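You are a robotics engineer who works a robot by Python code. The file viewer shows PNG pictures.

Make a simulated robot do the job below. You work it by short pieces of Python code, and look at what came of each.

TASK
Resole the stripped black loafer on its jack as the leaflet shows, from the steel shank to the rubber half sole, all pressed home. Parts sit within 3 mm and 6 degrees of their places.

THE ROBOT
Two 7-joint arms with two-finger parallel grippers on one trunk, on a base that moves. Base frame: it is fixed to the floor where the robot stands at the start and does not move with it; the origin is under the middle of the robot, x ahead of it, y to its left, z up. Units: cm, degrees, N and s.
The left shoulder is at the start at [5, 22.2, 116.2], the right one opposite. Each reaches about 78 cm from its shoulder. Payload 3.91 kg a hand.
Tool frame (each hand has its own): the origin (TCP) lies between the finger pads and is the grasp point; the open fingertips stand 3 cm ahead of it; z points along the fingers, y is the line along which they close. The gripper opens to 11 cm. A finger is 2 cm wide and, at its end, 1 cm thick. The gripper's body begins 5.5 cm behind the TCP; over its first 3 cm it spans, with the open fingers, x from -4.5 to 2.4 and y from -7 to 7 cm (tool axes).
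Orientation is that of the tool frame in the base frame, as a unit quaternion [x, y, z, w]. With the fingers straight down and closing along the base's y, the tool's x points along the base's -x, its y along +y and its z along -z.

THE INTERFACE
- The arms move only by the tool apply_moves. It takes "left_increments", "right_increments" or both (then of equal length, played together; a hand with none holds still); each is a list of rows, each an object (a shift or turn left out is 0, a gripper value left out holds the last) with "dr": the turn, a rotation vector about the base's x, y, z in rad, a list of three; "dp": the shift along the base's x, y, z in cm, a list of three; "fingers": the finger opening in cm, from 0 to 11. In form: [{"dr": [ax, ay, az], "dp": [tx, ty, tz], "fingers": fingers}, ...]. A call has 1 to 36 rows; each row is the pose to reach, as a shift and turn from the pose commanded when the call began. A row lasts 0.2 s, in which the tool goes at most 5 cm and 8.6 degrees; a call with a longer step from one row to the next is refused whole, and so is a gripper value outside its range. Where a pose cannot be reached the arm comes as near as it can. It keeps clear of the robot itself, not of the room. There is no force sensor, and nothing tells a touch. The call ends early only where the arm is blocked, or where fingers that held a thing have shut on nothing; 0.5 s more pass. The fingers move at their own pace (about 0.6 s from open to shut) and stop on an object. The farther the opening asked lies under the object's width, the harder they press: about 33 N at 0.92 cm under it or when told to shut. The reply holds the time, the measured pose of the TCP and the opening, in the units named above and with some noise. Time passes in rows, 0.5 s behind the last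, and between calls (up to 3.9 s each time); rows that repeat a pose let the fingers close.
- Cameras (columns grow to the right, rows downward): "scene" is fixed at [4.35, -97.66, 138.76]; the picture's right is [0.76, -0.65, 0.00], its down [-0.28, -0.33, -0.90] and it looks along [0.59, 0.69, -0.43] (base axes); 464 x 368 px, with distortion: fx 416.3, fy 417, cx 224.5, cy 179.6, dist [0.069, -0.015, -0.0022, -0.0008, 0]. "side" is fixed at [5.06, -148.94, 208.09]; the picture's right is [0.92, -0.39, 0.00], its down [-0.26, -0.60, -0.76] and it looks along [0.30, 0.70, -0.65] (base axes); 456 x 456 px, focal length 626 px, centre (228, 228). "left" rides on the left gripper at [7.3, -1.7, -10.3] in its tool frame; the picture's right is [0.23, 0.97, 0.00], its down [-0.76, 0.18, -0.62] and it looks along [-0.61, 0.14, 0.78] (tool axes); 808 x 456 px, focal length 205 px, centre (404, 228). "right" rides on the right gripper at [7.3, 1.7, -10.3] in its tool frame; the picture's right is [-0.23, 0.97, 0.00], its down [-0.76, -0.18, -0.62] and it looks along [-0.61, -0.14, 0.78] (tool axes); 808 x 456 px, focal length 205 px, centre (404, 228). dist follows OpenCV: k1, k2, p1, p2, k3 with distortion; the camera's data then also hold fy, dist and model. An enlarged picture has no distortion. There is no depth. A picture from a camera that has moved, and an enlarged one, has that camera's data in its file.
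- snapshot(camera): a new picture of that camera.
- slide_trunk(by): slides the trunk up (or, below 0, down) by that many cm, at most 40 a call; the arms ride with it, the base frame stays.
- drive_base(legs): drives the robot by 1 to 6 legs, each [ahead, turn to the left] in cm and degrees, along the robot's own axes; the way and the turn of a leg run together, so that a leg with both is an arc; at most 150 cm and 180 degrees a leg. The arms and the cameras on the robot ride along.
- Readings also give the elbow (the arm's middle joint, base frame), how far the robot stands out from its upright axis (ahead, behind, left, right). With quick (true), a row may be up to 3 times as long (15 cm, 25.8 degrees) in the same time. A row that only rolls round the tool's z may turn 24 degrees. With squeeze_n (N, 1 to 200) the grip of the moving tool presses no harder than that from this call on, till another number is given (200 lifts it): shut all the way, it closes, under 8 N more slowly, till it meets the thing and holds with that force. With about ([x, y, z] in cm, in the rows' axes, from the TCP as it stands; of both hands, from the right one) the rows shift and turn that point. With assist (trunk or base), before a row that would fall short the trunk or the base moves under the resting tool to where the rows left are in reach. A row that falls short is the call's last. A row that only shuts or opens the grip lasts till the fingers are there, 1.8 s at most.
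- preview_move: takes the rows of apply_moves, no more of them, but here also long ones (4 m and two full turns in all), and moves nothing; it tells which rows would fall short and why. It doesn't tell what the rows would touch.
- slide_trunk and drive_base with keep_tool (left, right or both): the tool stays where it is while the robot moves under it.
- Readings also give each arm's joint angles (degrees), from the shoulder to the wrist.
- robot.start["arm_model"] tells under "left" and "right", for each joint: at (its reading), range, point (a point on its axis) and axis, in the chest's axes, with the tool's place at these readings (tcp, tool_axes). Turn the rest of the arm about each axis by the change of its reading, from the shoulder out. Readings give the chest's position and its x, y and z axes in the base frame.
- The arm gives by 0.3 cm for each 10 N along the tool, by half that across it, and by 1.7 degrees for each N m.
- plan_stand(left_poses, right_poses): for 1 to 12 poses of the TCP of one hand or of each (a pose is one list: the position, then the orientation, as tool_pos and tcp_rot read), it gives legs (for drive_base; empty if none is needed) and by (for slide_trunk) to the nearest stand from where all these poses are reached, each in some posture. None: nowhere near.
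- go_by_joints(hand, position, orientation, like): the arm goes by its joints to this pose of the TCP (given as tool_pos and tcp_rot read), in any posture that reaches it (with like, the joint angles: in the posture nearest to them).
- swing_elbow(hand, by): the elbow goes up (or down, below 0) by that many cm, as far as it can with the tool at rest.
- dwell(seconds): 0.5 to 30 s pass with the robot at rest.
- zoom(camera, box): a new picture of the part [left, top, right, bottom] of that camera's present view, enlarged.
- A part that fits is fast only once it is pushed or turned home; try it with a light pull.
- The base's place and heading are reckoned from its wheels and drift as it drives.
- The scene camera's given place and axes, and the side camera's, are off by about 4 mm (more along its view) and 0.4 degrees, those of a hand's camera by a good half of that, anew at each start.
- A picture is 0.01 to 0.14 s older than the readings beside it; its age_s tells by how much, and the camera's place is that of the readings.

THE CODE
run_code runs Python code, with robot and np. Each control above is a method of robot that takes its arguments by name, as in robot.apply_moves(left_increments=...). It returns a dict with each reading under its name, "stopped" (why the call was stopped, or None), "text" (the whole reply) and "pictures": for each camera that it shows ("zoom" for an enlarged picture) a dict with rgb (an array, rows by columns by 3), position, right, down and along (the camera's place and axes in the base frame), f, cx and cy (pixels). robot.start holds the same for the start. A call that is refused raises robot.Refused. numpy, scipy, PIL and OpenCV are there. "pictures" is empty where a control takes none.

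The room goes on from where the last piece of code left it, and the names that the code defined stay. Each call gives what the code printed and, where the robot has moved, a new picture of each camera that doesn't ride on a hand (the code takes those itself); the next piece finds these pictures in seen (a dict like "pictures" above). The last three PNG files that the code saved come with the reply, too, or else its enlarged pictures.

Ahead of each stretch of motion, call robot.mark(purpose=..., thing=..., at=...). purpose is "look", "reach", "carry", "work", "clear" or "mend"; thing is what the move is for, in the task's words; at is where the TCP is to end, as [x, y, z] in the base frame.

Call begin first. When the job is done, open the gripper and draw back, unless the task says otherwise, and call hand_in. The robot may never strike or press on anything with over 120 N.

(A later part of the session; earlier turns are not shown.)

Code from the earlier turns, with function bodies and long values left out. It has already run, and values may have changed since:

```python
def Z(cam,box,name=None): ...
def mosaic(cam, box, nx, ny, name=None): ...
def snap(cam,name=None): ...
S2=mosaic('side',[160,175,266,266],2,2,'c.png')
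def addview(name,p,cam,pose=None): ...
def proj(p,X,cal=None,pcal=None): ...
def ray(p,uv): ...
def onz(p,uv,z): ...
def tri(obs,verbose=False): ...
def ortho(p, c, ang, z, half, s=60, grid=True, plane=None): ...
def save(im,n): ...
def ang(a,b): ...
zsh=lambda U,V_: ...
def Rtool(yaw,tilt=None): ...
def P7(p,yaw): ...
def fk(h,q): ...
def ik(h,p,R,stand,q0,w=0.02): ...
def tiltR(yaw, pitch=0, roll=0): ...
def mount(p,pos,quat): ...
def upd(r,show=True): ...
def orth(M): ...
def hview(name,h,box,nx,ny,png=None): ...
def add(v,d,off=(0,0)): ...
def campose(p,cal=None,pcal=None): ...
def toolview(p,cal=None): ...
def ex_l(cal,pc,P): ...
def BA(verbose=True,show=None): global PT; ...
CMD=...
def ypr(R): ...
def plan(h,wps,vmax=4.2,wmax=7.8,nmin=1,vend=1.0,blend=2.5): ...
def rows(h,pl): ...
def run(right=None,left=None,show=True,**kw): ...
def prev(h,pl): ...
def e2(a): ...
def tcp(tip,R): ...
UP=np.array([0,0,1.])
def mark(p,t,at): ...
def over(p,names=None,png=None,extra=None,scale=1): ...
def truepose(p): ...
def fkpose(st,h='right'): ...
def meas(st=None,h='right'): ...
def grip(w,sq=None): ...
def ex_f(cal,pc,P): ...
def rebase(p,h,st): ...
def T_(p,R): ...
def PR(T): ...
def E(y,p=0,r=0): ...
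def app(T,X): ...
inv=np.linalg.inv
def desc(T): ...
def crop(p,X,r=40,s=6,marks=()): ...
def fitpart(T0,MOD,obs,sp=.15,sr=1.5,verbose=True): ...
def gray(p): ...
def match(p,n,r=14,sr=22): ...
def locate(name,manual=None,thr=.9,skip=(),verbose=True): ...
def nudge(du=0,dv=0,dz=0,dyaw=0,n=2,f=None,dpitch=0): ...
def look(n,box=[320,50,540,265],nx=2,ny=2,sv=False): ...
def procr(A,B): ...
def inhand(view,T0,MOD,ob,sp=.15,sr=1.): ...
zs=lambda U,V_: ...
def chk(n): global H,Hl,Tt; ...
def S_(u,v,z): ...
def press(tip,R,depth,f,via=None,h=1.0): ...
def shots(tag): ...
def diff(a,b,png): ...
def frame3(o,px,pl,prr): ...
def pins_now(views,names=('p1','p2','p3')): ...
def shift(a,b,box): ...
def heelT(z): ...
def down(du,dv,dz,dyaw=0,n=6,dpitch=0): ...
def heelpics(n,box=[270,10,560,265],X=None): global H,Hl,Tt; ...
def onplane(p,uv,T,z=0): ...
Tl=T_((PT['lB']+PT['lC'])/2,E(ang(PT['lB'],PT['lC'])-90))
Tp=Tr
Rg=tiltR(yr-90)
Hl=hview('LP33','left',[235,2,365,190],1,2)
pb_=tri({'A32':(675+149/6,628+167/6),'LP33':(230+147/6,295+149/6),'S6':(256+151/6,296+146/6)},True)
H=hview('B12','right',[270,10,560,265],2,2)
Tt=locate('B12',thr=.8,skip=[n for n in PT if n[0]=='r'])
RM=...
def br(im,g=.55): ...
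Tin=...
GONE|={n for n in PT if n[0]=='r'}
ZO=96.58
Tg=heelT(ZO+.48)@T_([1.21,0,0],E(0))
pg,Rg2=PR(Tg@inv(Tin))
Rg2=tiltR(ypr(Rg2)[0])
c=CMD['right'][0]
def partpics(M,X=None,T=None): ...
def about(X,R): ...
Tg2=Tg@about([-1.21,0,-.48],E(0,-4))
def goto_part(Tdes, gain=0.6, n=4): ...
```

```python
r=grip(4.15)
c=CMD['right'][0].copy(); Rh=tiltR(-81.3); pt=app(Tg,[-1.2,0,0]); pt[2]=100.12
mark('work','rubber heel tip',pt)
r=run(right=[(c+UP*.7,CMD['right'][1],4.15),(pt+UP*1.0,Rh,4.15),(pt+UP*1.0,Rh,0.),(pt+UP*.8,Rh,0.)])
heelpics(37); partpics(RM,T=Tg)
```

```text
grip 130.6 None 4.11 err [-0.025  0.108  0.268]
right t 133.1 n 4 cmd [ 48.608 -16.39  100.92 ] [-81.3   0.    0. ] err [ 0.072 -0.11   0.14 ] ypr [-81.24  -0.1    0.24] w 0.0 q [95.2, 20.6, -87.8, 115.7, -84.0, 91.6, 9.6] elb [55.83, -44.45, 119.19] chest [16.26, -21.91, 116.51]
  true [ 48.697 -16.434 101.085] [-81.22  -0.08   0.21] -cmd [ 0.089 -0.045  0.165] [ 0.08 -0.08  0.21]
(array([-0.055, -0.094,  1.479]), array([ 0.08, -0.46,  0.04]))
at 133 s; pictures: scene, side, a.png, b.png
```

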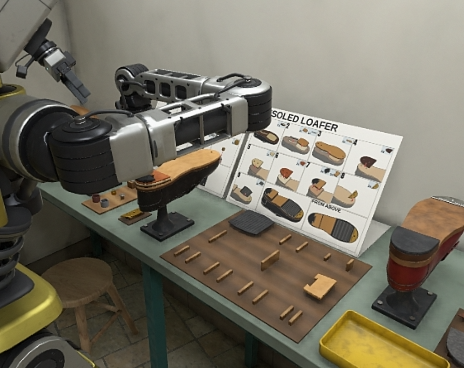

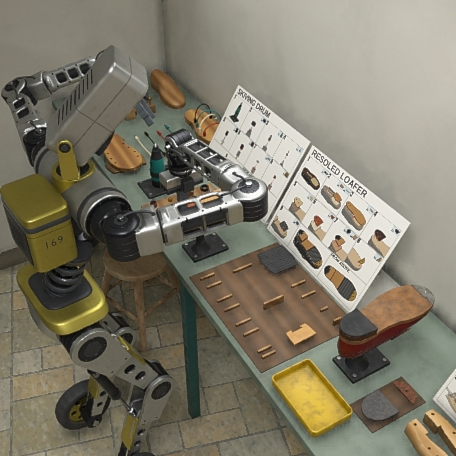

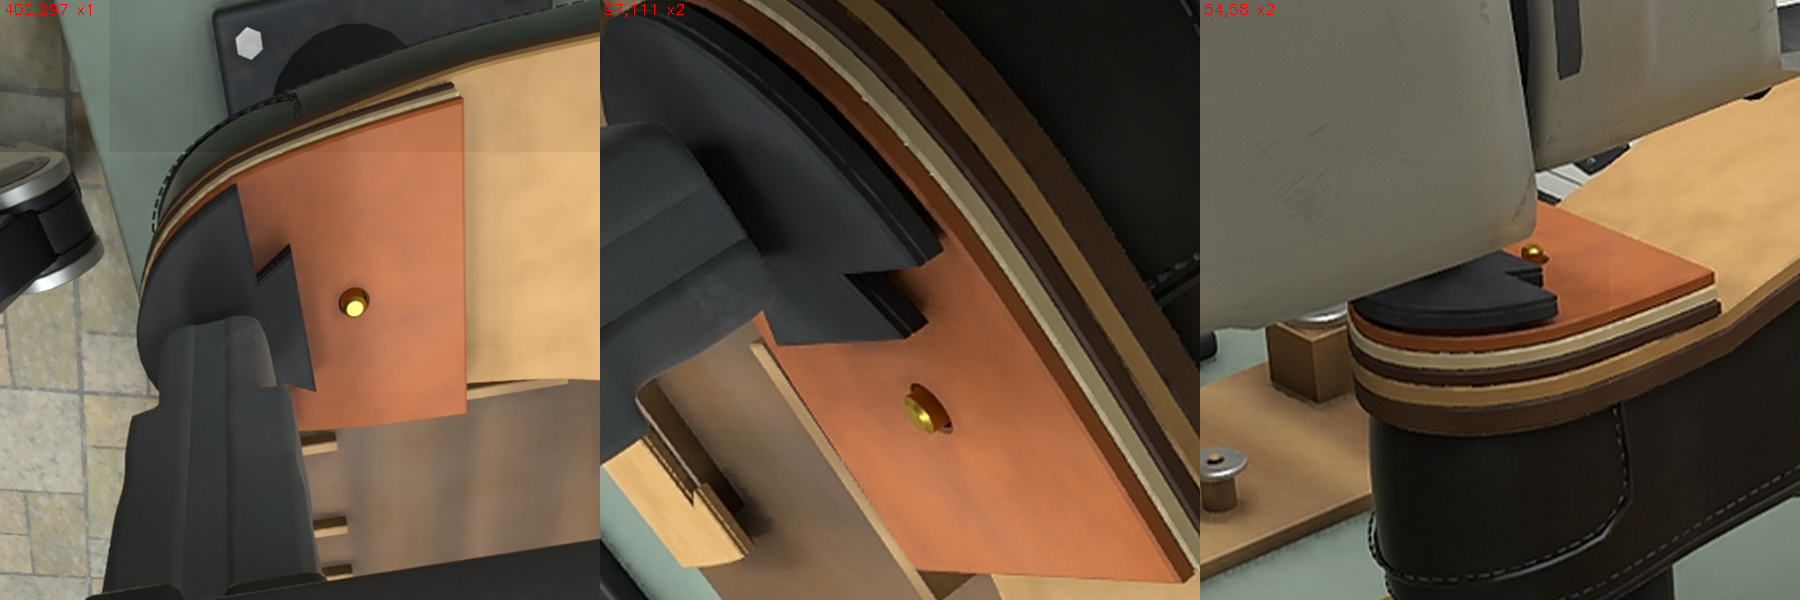

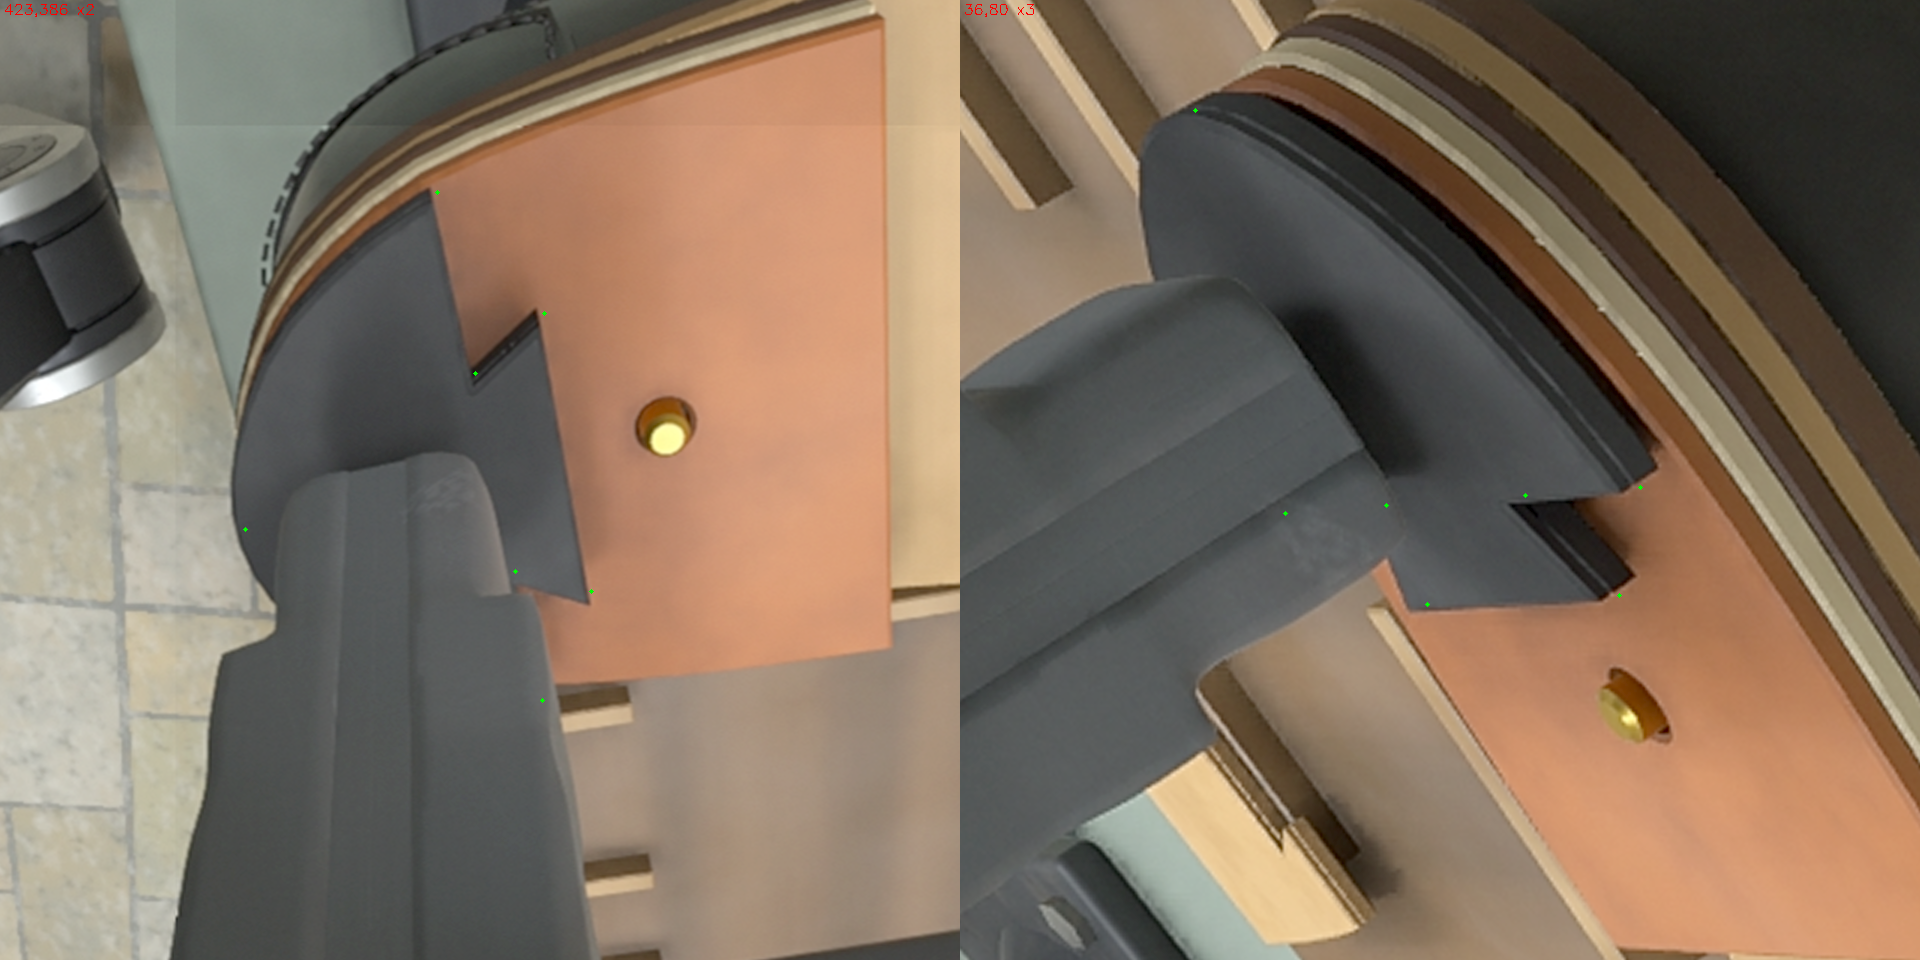

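```python
r=run(right=[(pt+UP*z,Rh,0.) for z in (.4,0,-.4,-.8,-1.15,-1.35)])
heelpics(38); partpics(RM,T=Tg)
```

```text
right t 134.5 n 6 cmd [ 48.608 -16.39   98.77 ] [-81.3   0.    0. ] err [-0.028  0.08   1.34 ] ypr [-81.4    0.1    0.82] w 0.0 q [94.1, 20.5, -88.7, 116.0, -86.0, 90.7, 9.8] elb [55.81, -44.35, 118.6] chest [15.99, -21.92, 116.54]
  true [ 48.621 -16.351 100.209] [-81.26   0.12   0.85] -cmd [0.012 0.039 1.439] [0.04 0.12 0.85]
(array([-0.09 ,  0.008,  0.615]), array([ 0.04, -1.09,  0.24]))
at 135 s; pictures: scene, side, a.png, b.png
```

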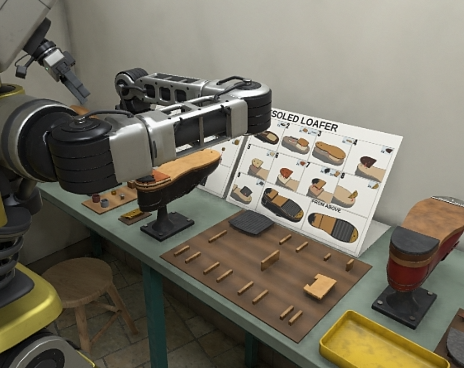

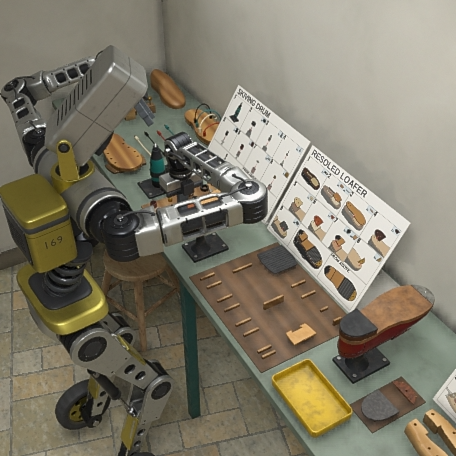

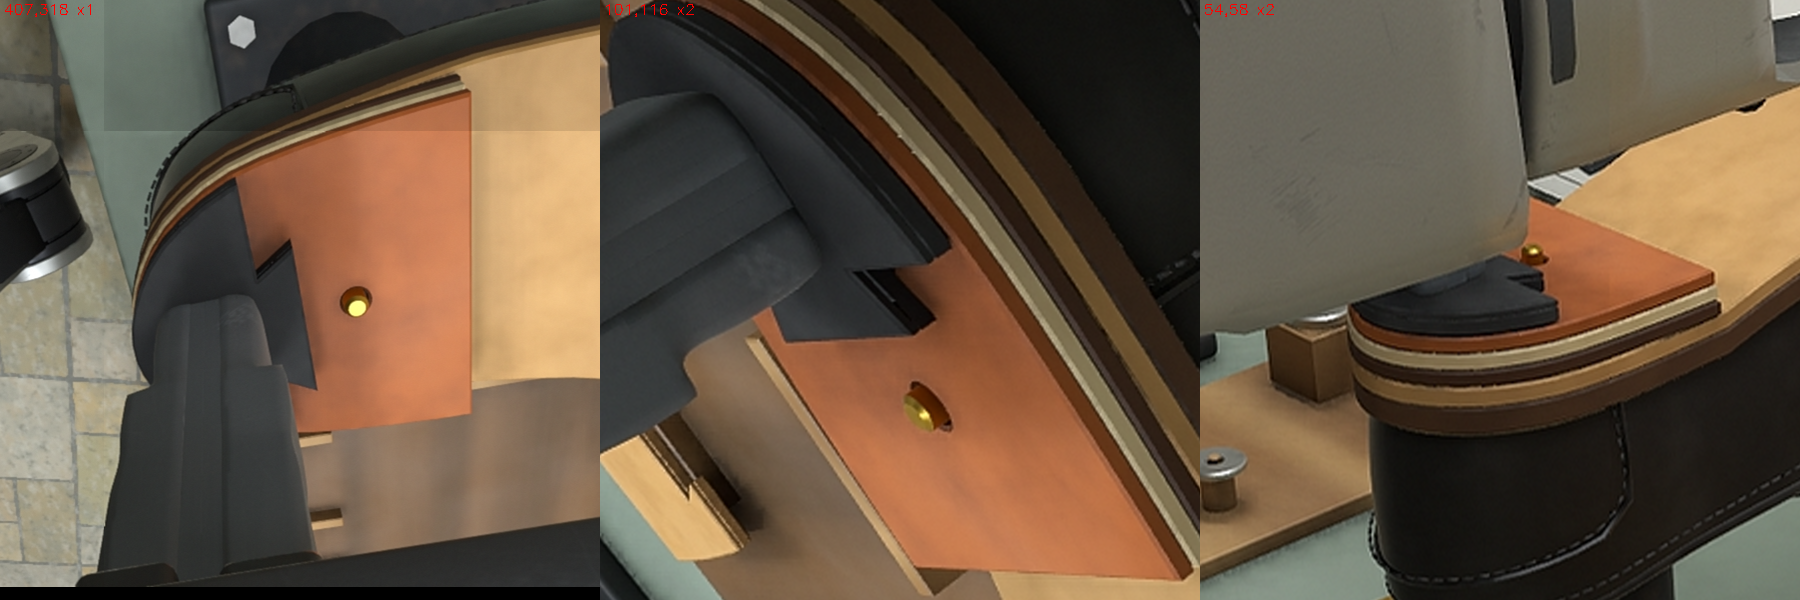

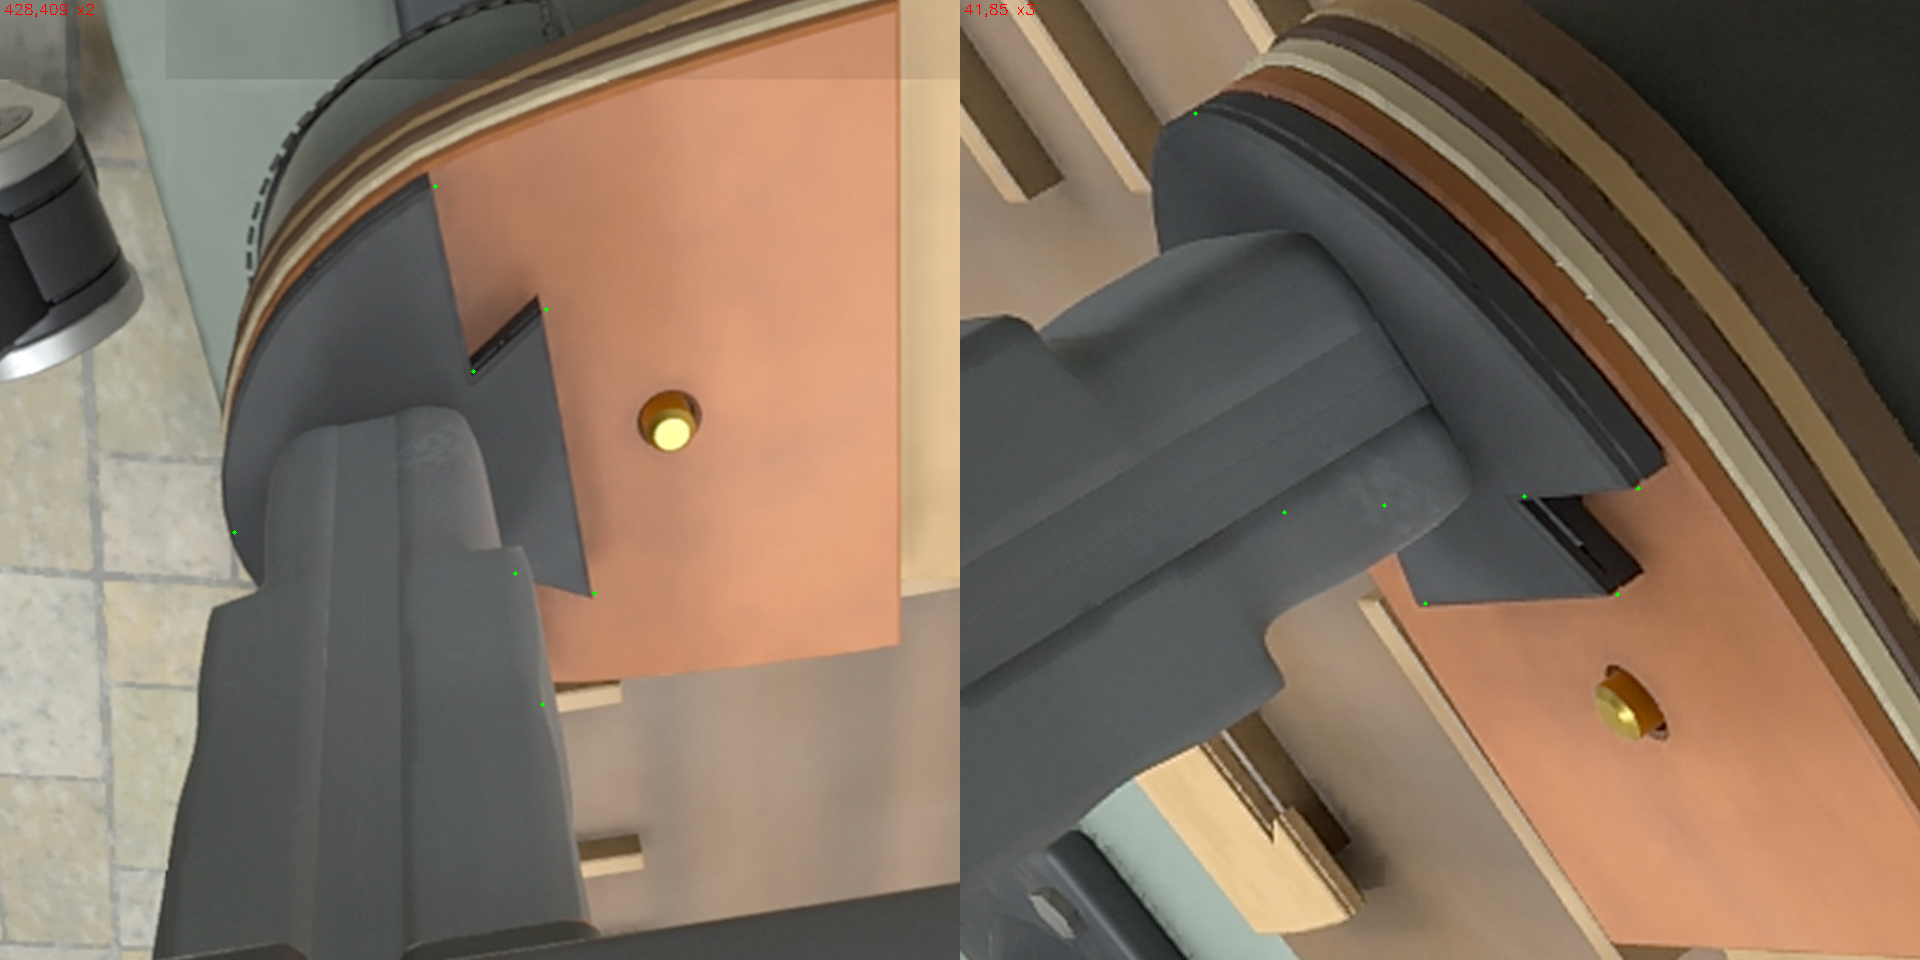

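```python
q=app(Tg,[-1.08,1.35,0]); q[2]=99.66
r=run(right=[(pt-UP*.3,Rh,0.),(pt+UP*.6,Rh,0.),((pt+q)/2+UP*1.0,Rh,4.5),(q+UP*1.1,Rh,4.5),(q+UP*.9,Rh,4.5),(q+UP*.4,Rh,4.5),(q,Rh,4.5)])
r=grip(3.2,3)
r=nudge(dz=.22,n=2)
heelpics(39); partpics(RM,T=Tg)
```

```text
right t 136.4 n 7 cmd [ 48.522 -15.037  99.66 ] [-81.3   0.    0. ] err [-0.022  0.077  0.17 ] ypr [-81.4   -0.34   0.14] w 4.5 q [93.8, 17.4, -89.0, 113.2, -85.9, 90.8, 10.1] elb [55.75, -42.78, 118.37] chest [16.39, -21.9, 116.29]
grip 137.3 None 3.58 err [0.064 0.109 0.082]
right t 138.1 n 2 cmd [ 48.522 -15.037  99.88 ] [-81.3   0.    0. ] err [-0.062  0.067 -0.11 ] ypr [-81.4   -0.34   0.14] w 3.58 q [93.8, 17.6, -89.0, 113.4, -85.8, 90.8, 10.1] elb [56.0, -42.53, 118.14] chest [16.43, -21.89, 116.29]
  true [ 48.59  -14.994  99.754] [-81.26  -0.31   0.1 ] -cmd [ 0.068  0.043 -0.126] [ 0.04 -0.31  0.1 ]
(array([0.053, 1.335, 0.146]), array([ 0.05, -0.35, -0.19]))
at 138 s; pictures: scene, side, a.png, b.png
```

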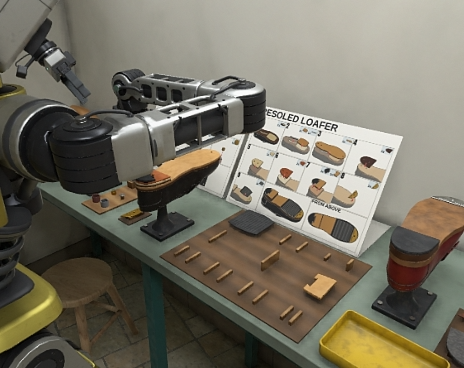

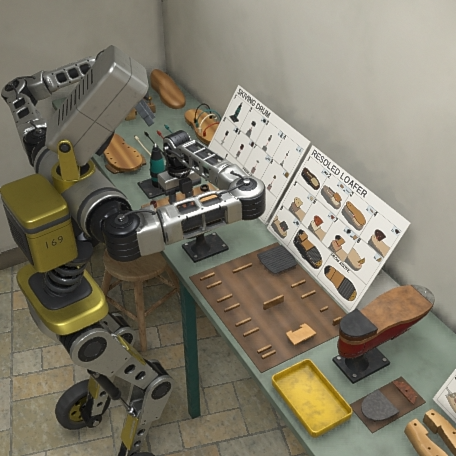

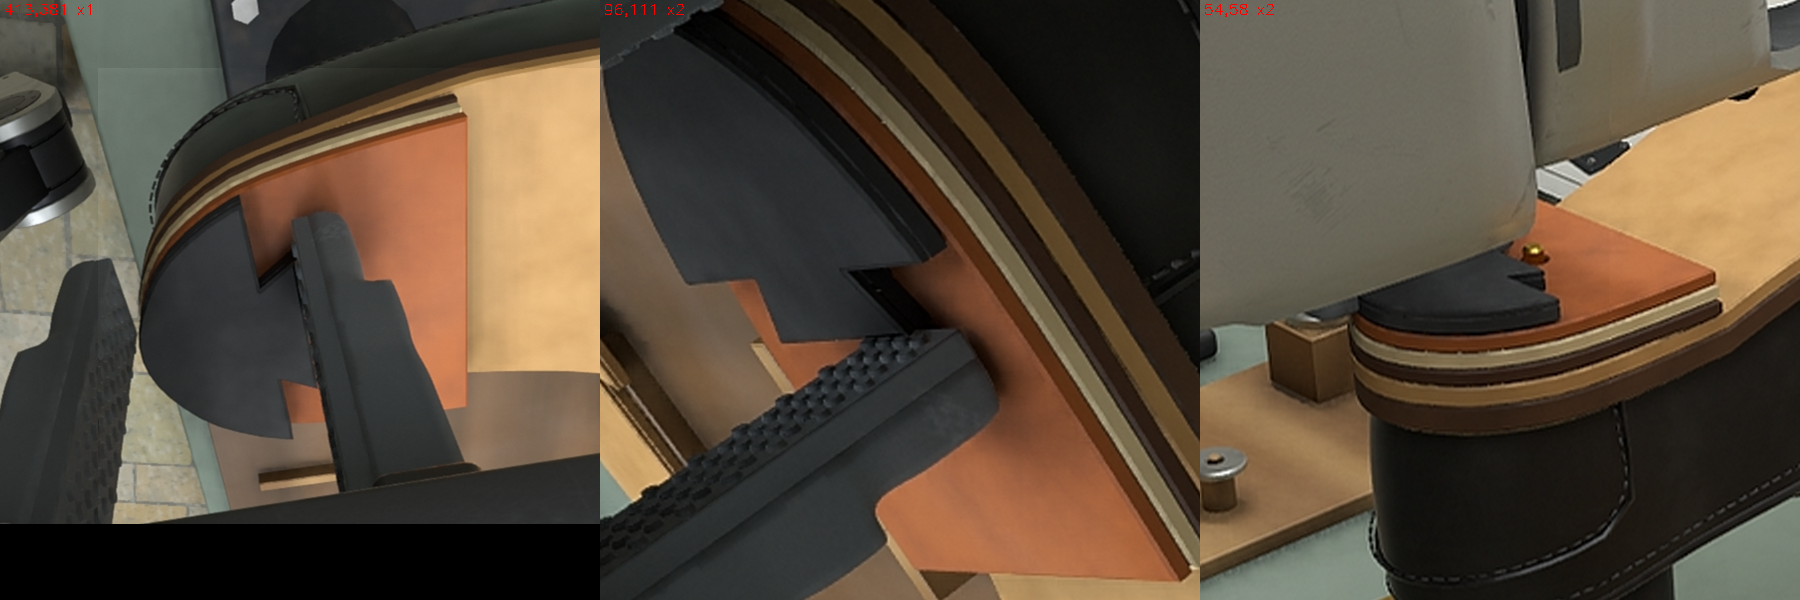

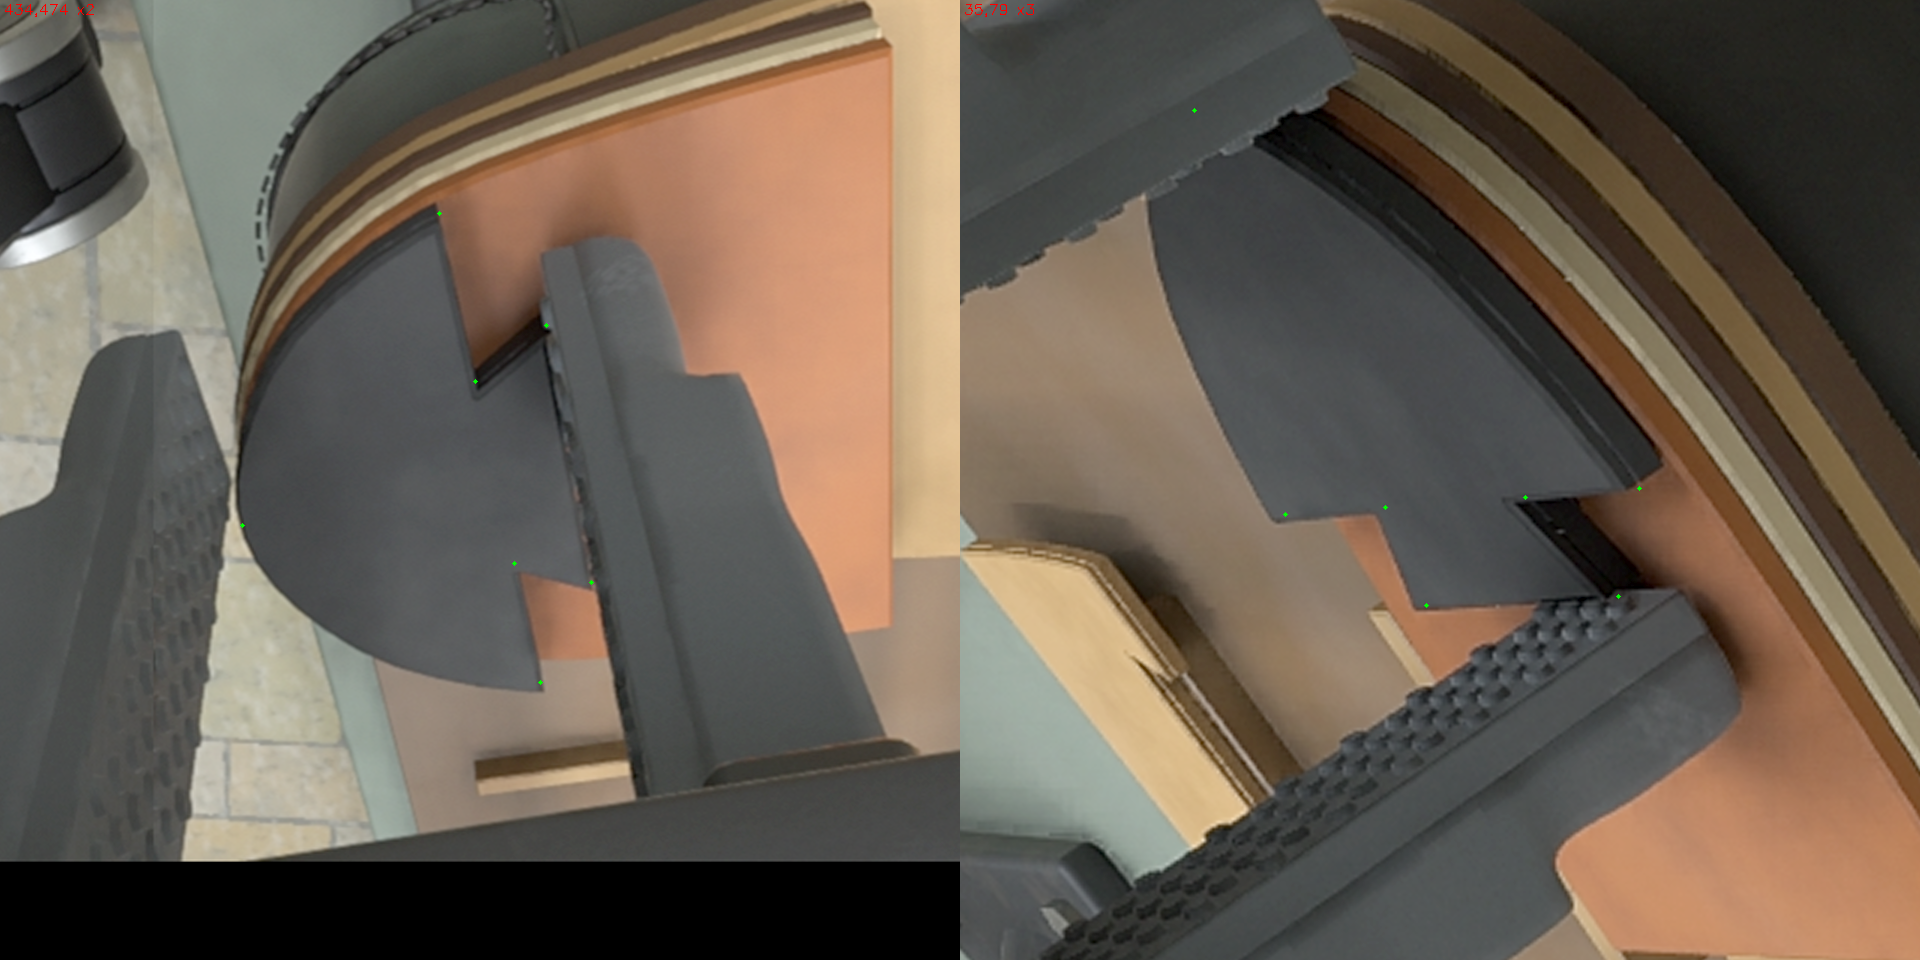

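```python
mark('clear','rubber heel tip',q+UP*4)
r=grip(4.6,25)
Tp=Tl; yl=desc(Tl)[1][0]; Rg=tiltR(yl); tip=app(Tp,[-1.7,0,0]); tip[2]=81.42; g=tcp(tip,Rg)
mark('reach','leather heel top piece',g)
c=CMD['right'][0]
r=run(right=plan('right',[(c+UP*4.2,Rh,4.6),((58,-38,101),Rg,8.1),(g+UP*7.5,Rg),(g+UP*2.3,Rg)]))
H=hview('B13','right',[270,10,560,265],2,2); Tt=locate('B13',thr=.8); _=over(H,[n for n in PT if n not in GONE],png='a.png'); print(app(inv(Tp)@Tt,[0,0,3]))
S6=mosaic('side',[160,175,266,266],2,2); addview('S6',S6,'side')
print('heel stitch',shift(S2,S6,(150,480,350,580)),'buckle',shift(S2,S6,(520,390,700,480)))
Hl=hview('LP40','left',[235,2,365,190],1,2); locate('LP40')
TgR=Tg; W_=list(app(Tg,list(RM.values())))+[pb_]
save(br(np.hstack([crop(S6,S_(1.5,0,97),120,4,W_),crop(Hl,S_(1,0,97),160,3,W_)]),.7),'b.png')
```

```text
grip 138.7 None 4.61 err [ 0.018  0.114 -0.004]
right t 142.6 n 17 cmd [ 65.182 -58.127  86.72 ] [-81.21   0.     0.  ] err [-0.112 -0.103 -0.04 ] ypr [-81.24  -0.32  -0.02] w 8.08 q [78.4, 79.3, -96.2, 92.9, -93.4, 72.8, -71.5] elb [39.73, -68.67, 114.76] chest [16.2, -21.99, 116.23]
B13 [-0.009 -0.001 -0.102] [ 0.011 -0.035 -0.076] {'matFR': 0.8, 'matBR': 1.1, 'lA': 1.4, 'lB': 2.9, 'lC': 1.7, 'lD': 0.7, 'lE': 0.6, 'lF': 0.9, 'lG': 0.8, 'lH': 2.3}
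  true [ 65.004 -58.215  86.804] [-81.2   -0.28  -0.11] -cmd [-0.178 -0.087  0.084] [ 0.01 -0.28 -0.11]
[-1.626 -0.195  2.022]
heel stitch (array([1.006, 0.866]), 0.987) buckle (array([0.959, 0.3  ]), 1.0)
LP40 [0.063 0.065 0.059] [-0.028 -0.049  0.011] {'matBR': 0.9, 'matBL': 0.8, 'boltNL': 0.1, 'boltFL': 0.1, 'boltFR': 0.2, 'boltNR': 1.3, 'lA': 7.0, 'lF': 1.6, 'lG': 2.4}
at 143 s; pictures: scene, side, a.png, b.png
```

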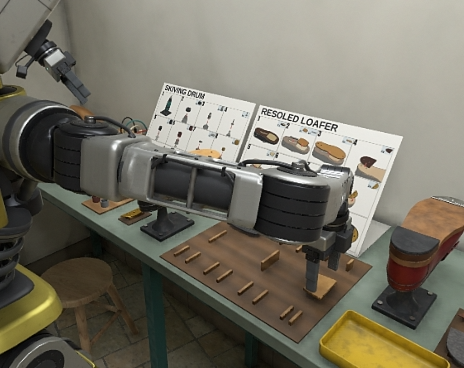

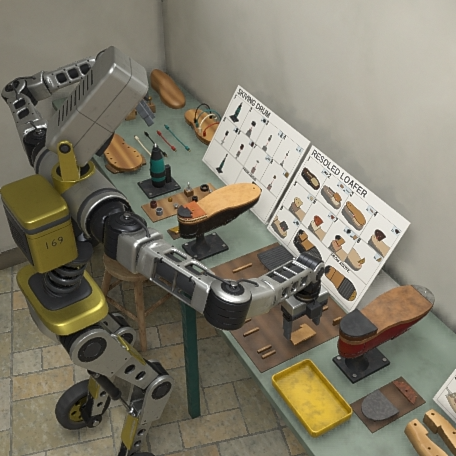

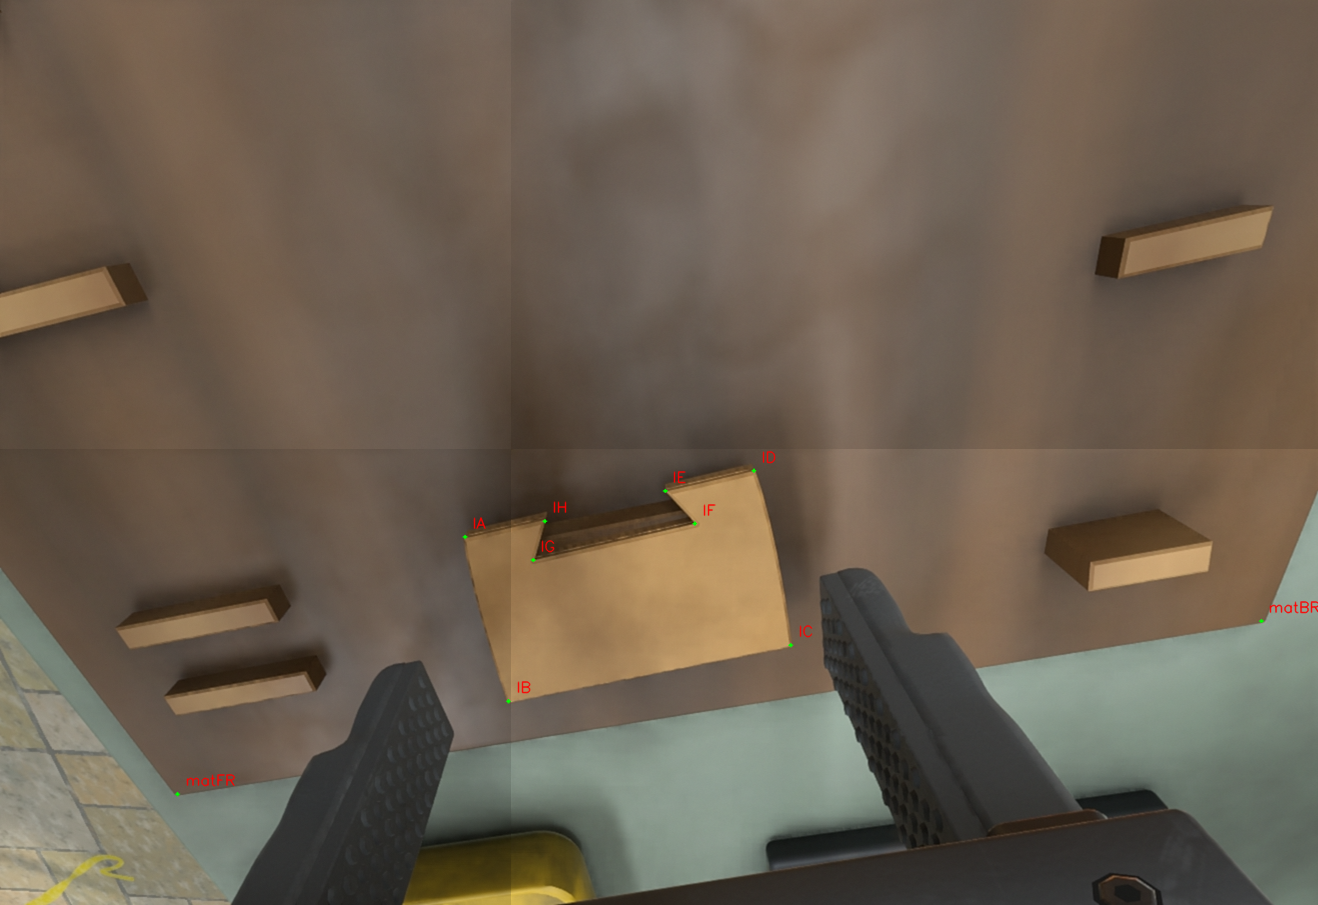

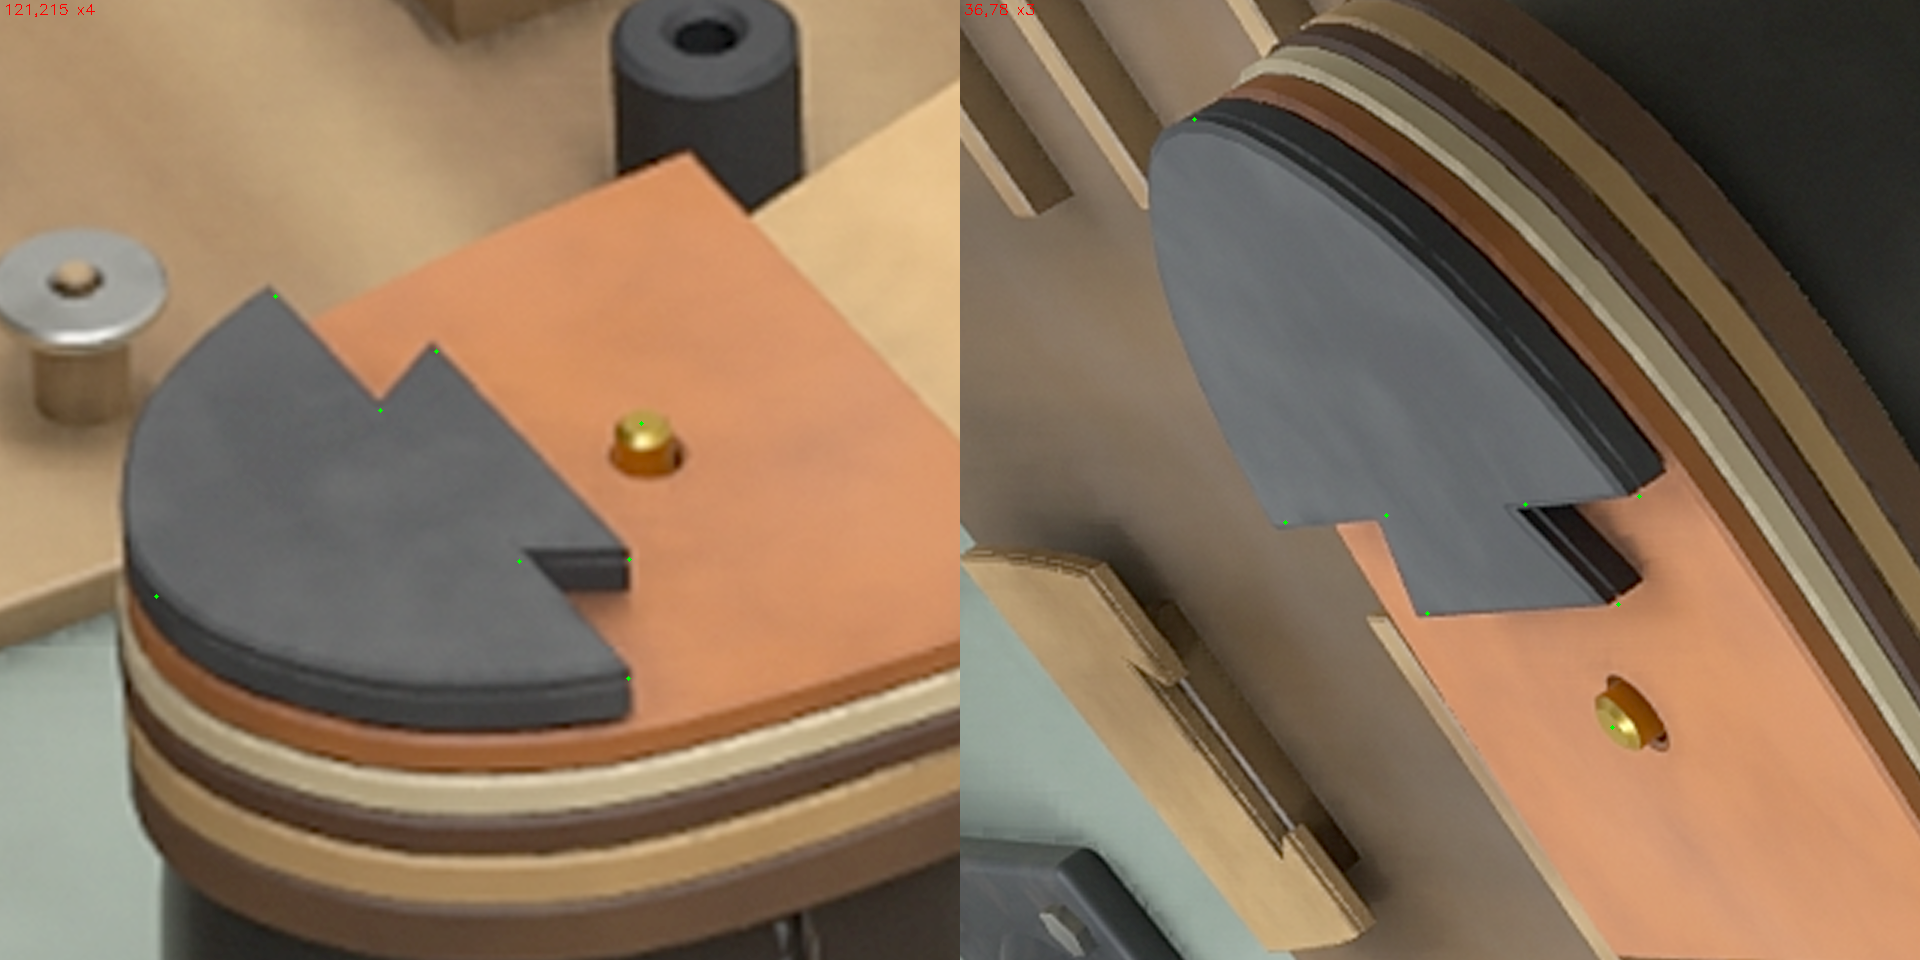

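```python
TR=fitpart(TgR,RM,{'S6':{'F':(188.5,287),'tF':(229.3,301),'tN':(278.5,353),'N':(278.7,383)},'LP40':{'N':(141.7,253.3),'tN':(189,283.3),'F':(260,243),'tF':(253,279.3)}},.15,1.); print(desc(TR))
r=run(right=plan('right',[(g+[.14,.04,0],Rg)],nmin=4,vend=.6))
r=grip(0,25)
H=hview('B14','right',[270,10,560,265],2,2); Tt=locate('B14',thr=.8,skip=[n for n in PT if n[0]=='l']); print(app(inv(Tp)@Tt,[0,0,3]))
KM={'A':[-4.2,-3.125,0],'D':[-4.2,3.125,0],'B':[0,-3.535,0],'C':[0,3.535,0],'E':[-4.2,1.29,0],'H':[-4.2,-1.29,0],'F':[-3.42,1.78,0],'G':[-3.42,-1.78,0]}
save(crop(H,app(Tp,[-2.2,0,0]),200,3,list(app(Tp,list(KM.values())))),'a.png')
```

```text
fit d [-0.02 -0.    0.08 -0.12  0.02  0.26] sd [0.01 0.02 0.02 0.31 0.89 0.21] res [ 0.4  0.8 -0.1  0.3 -0.5 -0.1 -0.8 -0.2  0.4  0.1  0.2  0.1 -0.5  0.2 -0.1  0.3]
(array([ 49.773, -16.214,  97.143]), array([ 9.01,  0.02, -0.12]))
right t 143.8 n 4 cmd [ 65.322 -58.087  84.42 ] [-81.21   0.     0.  ] err [-0.042 -0.093  0.11 ] ypr [-81.24  -0.32  -0.02] w 8.08 q [75.6, 77.4, -97.1, 90.4, -93.7, 69.1, -71.7] elb [40.54, -68.43, 113.99] chest [16.21, -21.99, 116.23]
grip 144.8 None 6.95 err [-0.053 -0.119  0.036]
B14 [-0.01  -0.027 -0.004] [ 0.009 -0.005  0.007] {'matFR': 0.1}
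  true [ 65.259 -58.181  84.441] [-81.21  -0.27  -0.09] -cmd [-0.063 -0.093  0.021] [-0.   -0.27 -0.09]
[-1.621  0.064 -0.342]
at 145 s; pictures: scene, side, a.png
```

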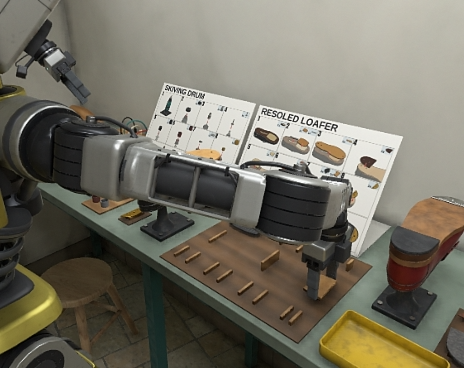

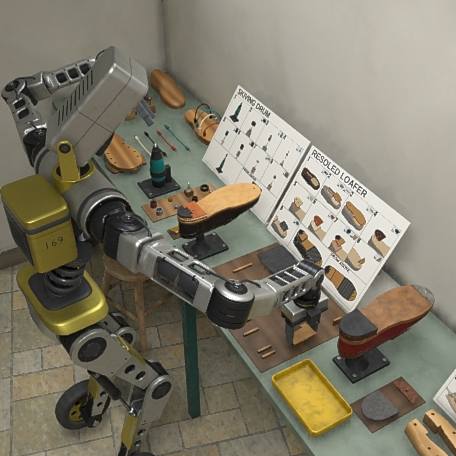

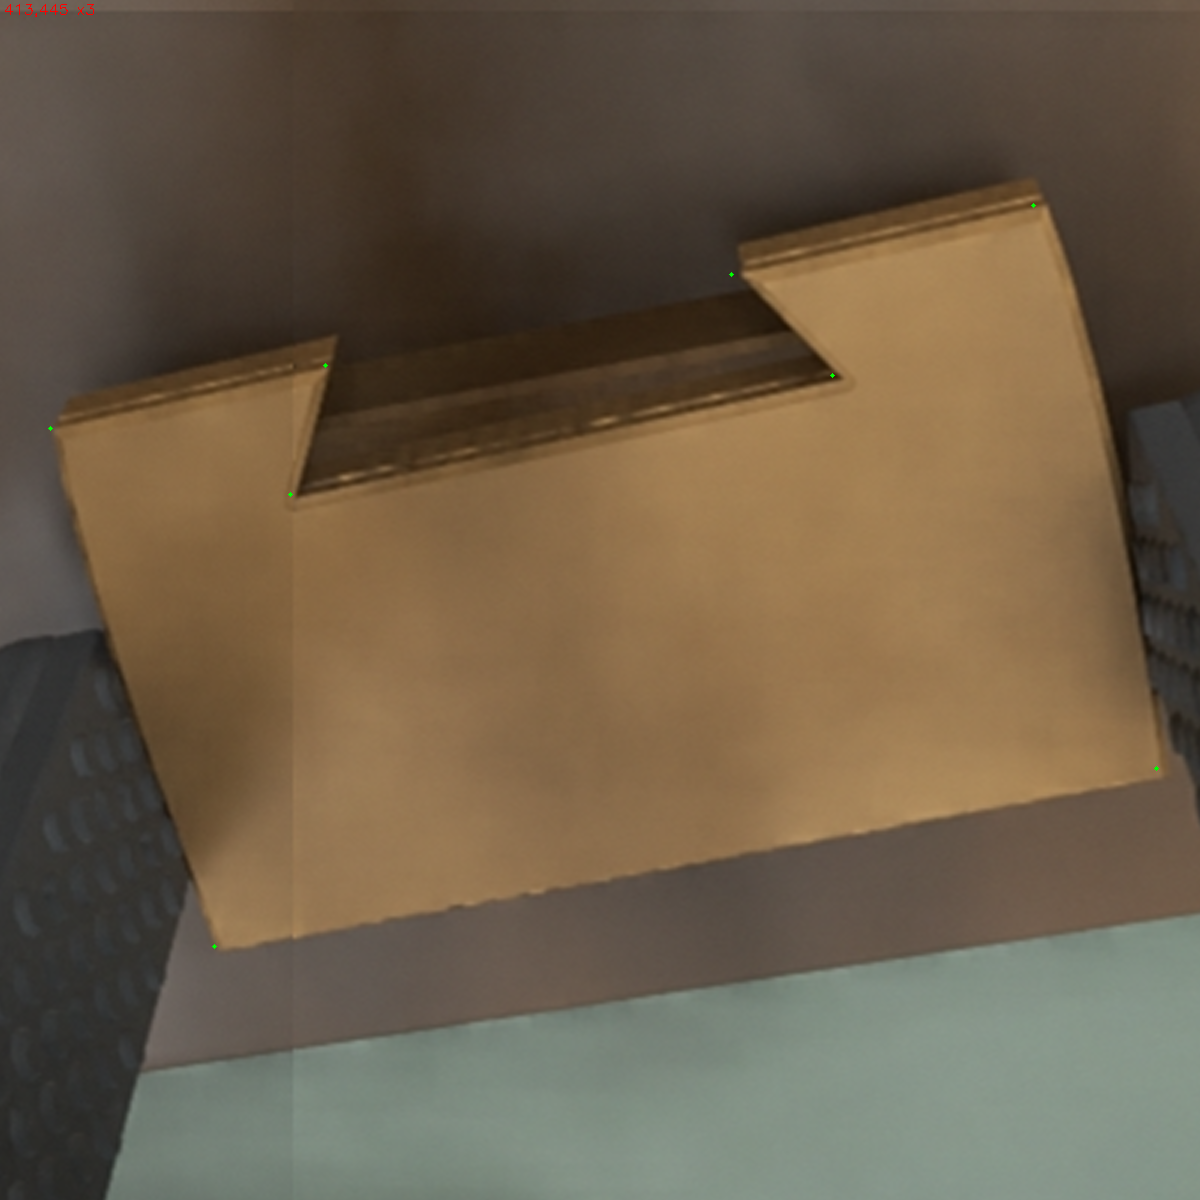

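```python
cp=lambda o,s,d:{n:(o[0]+u/s,o[1]+v/s) for n,(u,v) in d.items()}
ob=cp((413,445),3,{'A':(55,430),'H':(331,368),'G':(298,497),'F':(843,379),'E':(740,274),'D':(1046,205),'C':(1165,776),'B':(218,950)})
Tin=inhand('B14',inv(Tt)@Tp,KM,ob,.08,.3); print(desc(Tin)); GONE|={n for n in PT if n[0]=='l'}
print({n:onplane(toolview(H),uv,Tin) for n,uv in ob.items()})
TR0=T_(TR[:3,3],E(8.95)); Tg=TR0@T_([4.26,0,0],E(0)); pg,Rg2=PR(Tg@inv(Tin)); print(ypr(Rg2)); Rg2=tiltR(ypr(Rg2)[0]); pg=pg-[.02,.08,0]; print(pg)
mark('carry','leather heel top piece',pg)
c=CMD['right'][0]
r=run(right=plan('right',[(c+[0,.3,5.5],Rg),((57.5,-35,102.5),tiltR(-38)),(pg+UP*5,Rg2),(pg+UP*1.3,Rg2)]))
heelpics(41); print(list(H['ob']))
def both():
    W_=list(app(Tt@Tin,list(KM.values())))+list(app(TR0,list(RM.values()))); X=app(TR0,[1,0,0])
    save(br(np.hstack([crop(H,X,240,2,W_),crop(Hl,X,160,3,W_)]),.7),'b.png')
both()
```

```text
fit d [-0.01  0.05  0.09  0.02 -0.04 -0.08] sd [0.02 0.01 0.03 0.25 0.26 0.14] res [-0.  -0.1  0.4 -0.2 -0.4 -0.2 -0.4 -0.3  0.2  0.5 -0.3  0.7  0.2 -0.8  0.2  0.1]
(array([-1.611, -0.014,  2.578]), array([-179.92,   -0.24, -179.89]))
{'A': array([-4.198, -3.125,  0.   ]), 'H': array([-4.198, -1.298,  0.   ]), 'G': array([-3.413, -1.774,  0.   ]), 'F': array([-3.413,  1.786,  0.   ]), 'E': array([-4.211,  1.288,  0.   ]), 'D': array([-4.212,  3.131,  0.   ]), 'C': array([0.019, 3.53 , 0.   ]), 'B': array([-0.004, -3.538,  0.   ])}
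[ 9.027 -0.237 -0.109]
[ 52.357 -15.867  99.714]
right t 148.8 n 18 cmd [ 52.357 -15.867 101.014] [9.03 0.   0.  ] err [-0.107  0.157  0.006] ypr [ 9.18 -0.34 -0.03] w 6.95 q [93.2, 20.5, -86.0, 108.6, -85.9, 93.9, -87.8] elb [55.87, -44.29, 118.28] chest [16.2, -21.99, 116.25]
  true [ 52.297 -15.767 101.114] [ 9.17 -0.38 -0.01] -cmd [-0.06  0.1   0.1 ] [ 0.15 -0.38 -0.01]
(array([-0.069,  0.041,  1.404]), array([ 0.15, -0.14,  0.1 ]))
['matFL', 'tp', 'h4', 'tpN', 'tpF', 'tbNR', 'tbNL', 'tbFR', 'tbFL', 'dbFR', 'dk', 'ds', 'dw']
at 149 s; pictures: scene, side, a.png, b.png
```

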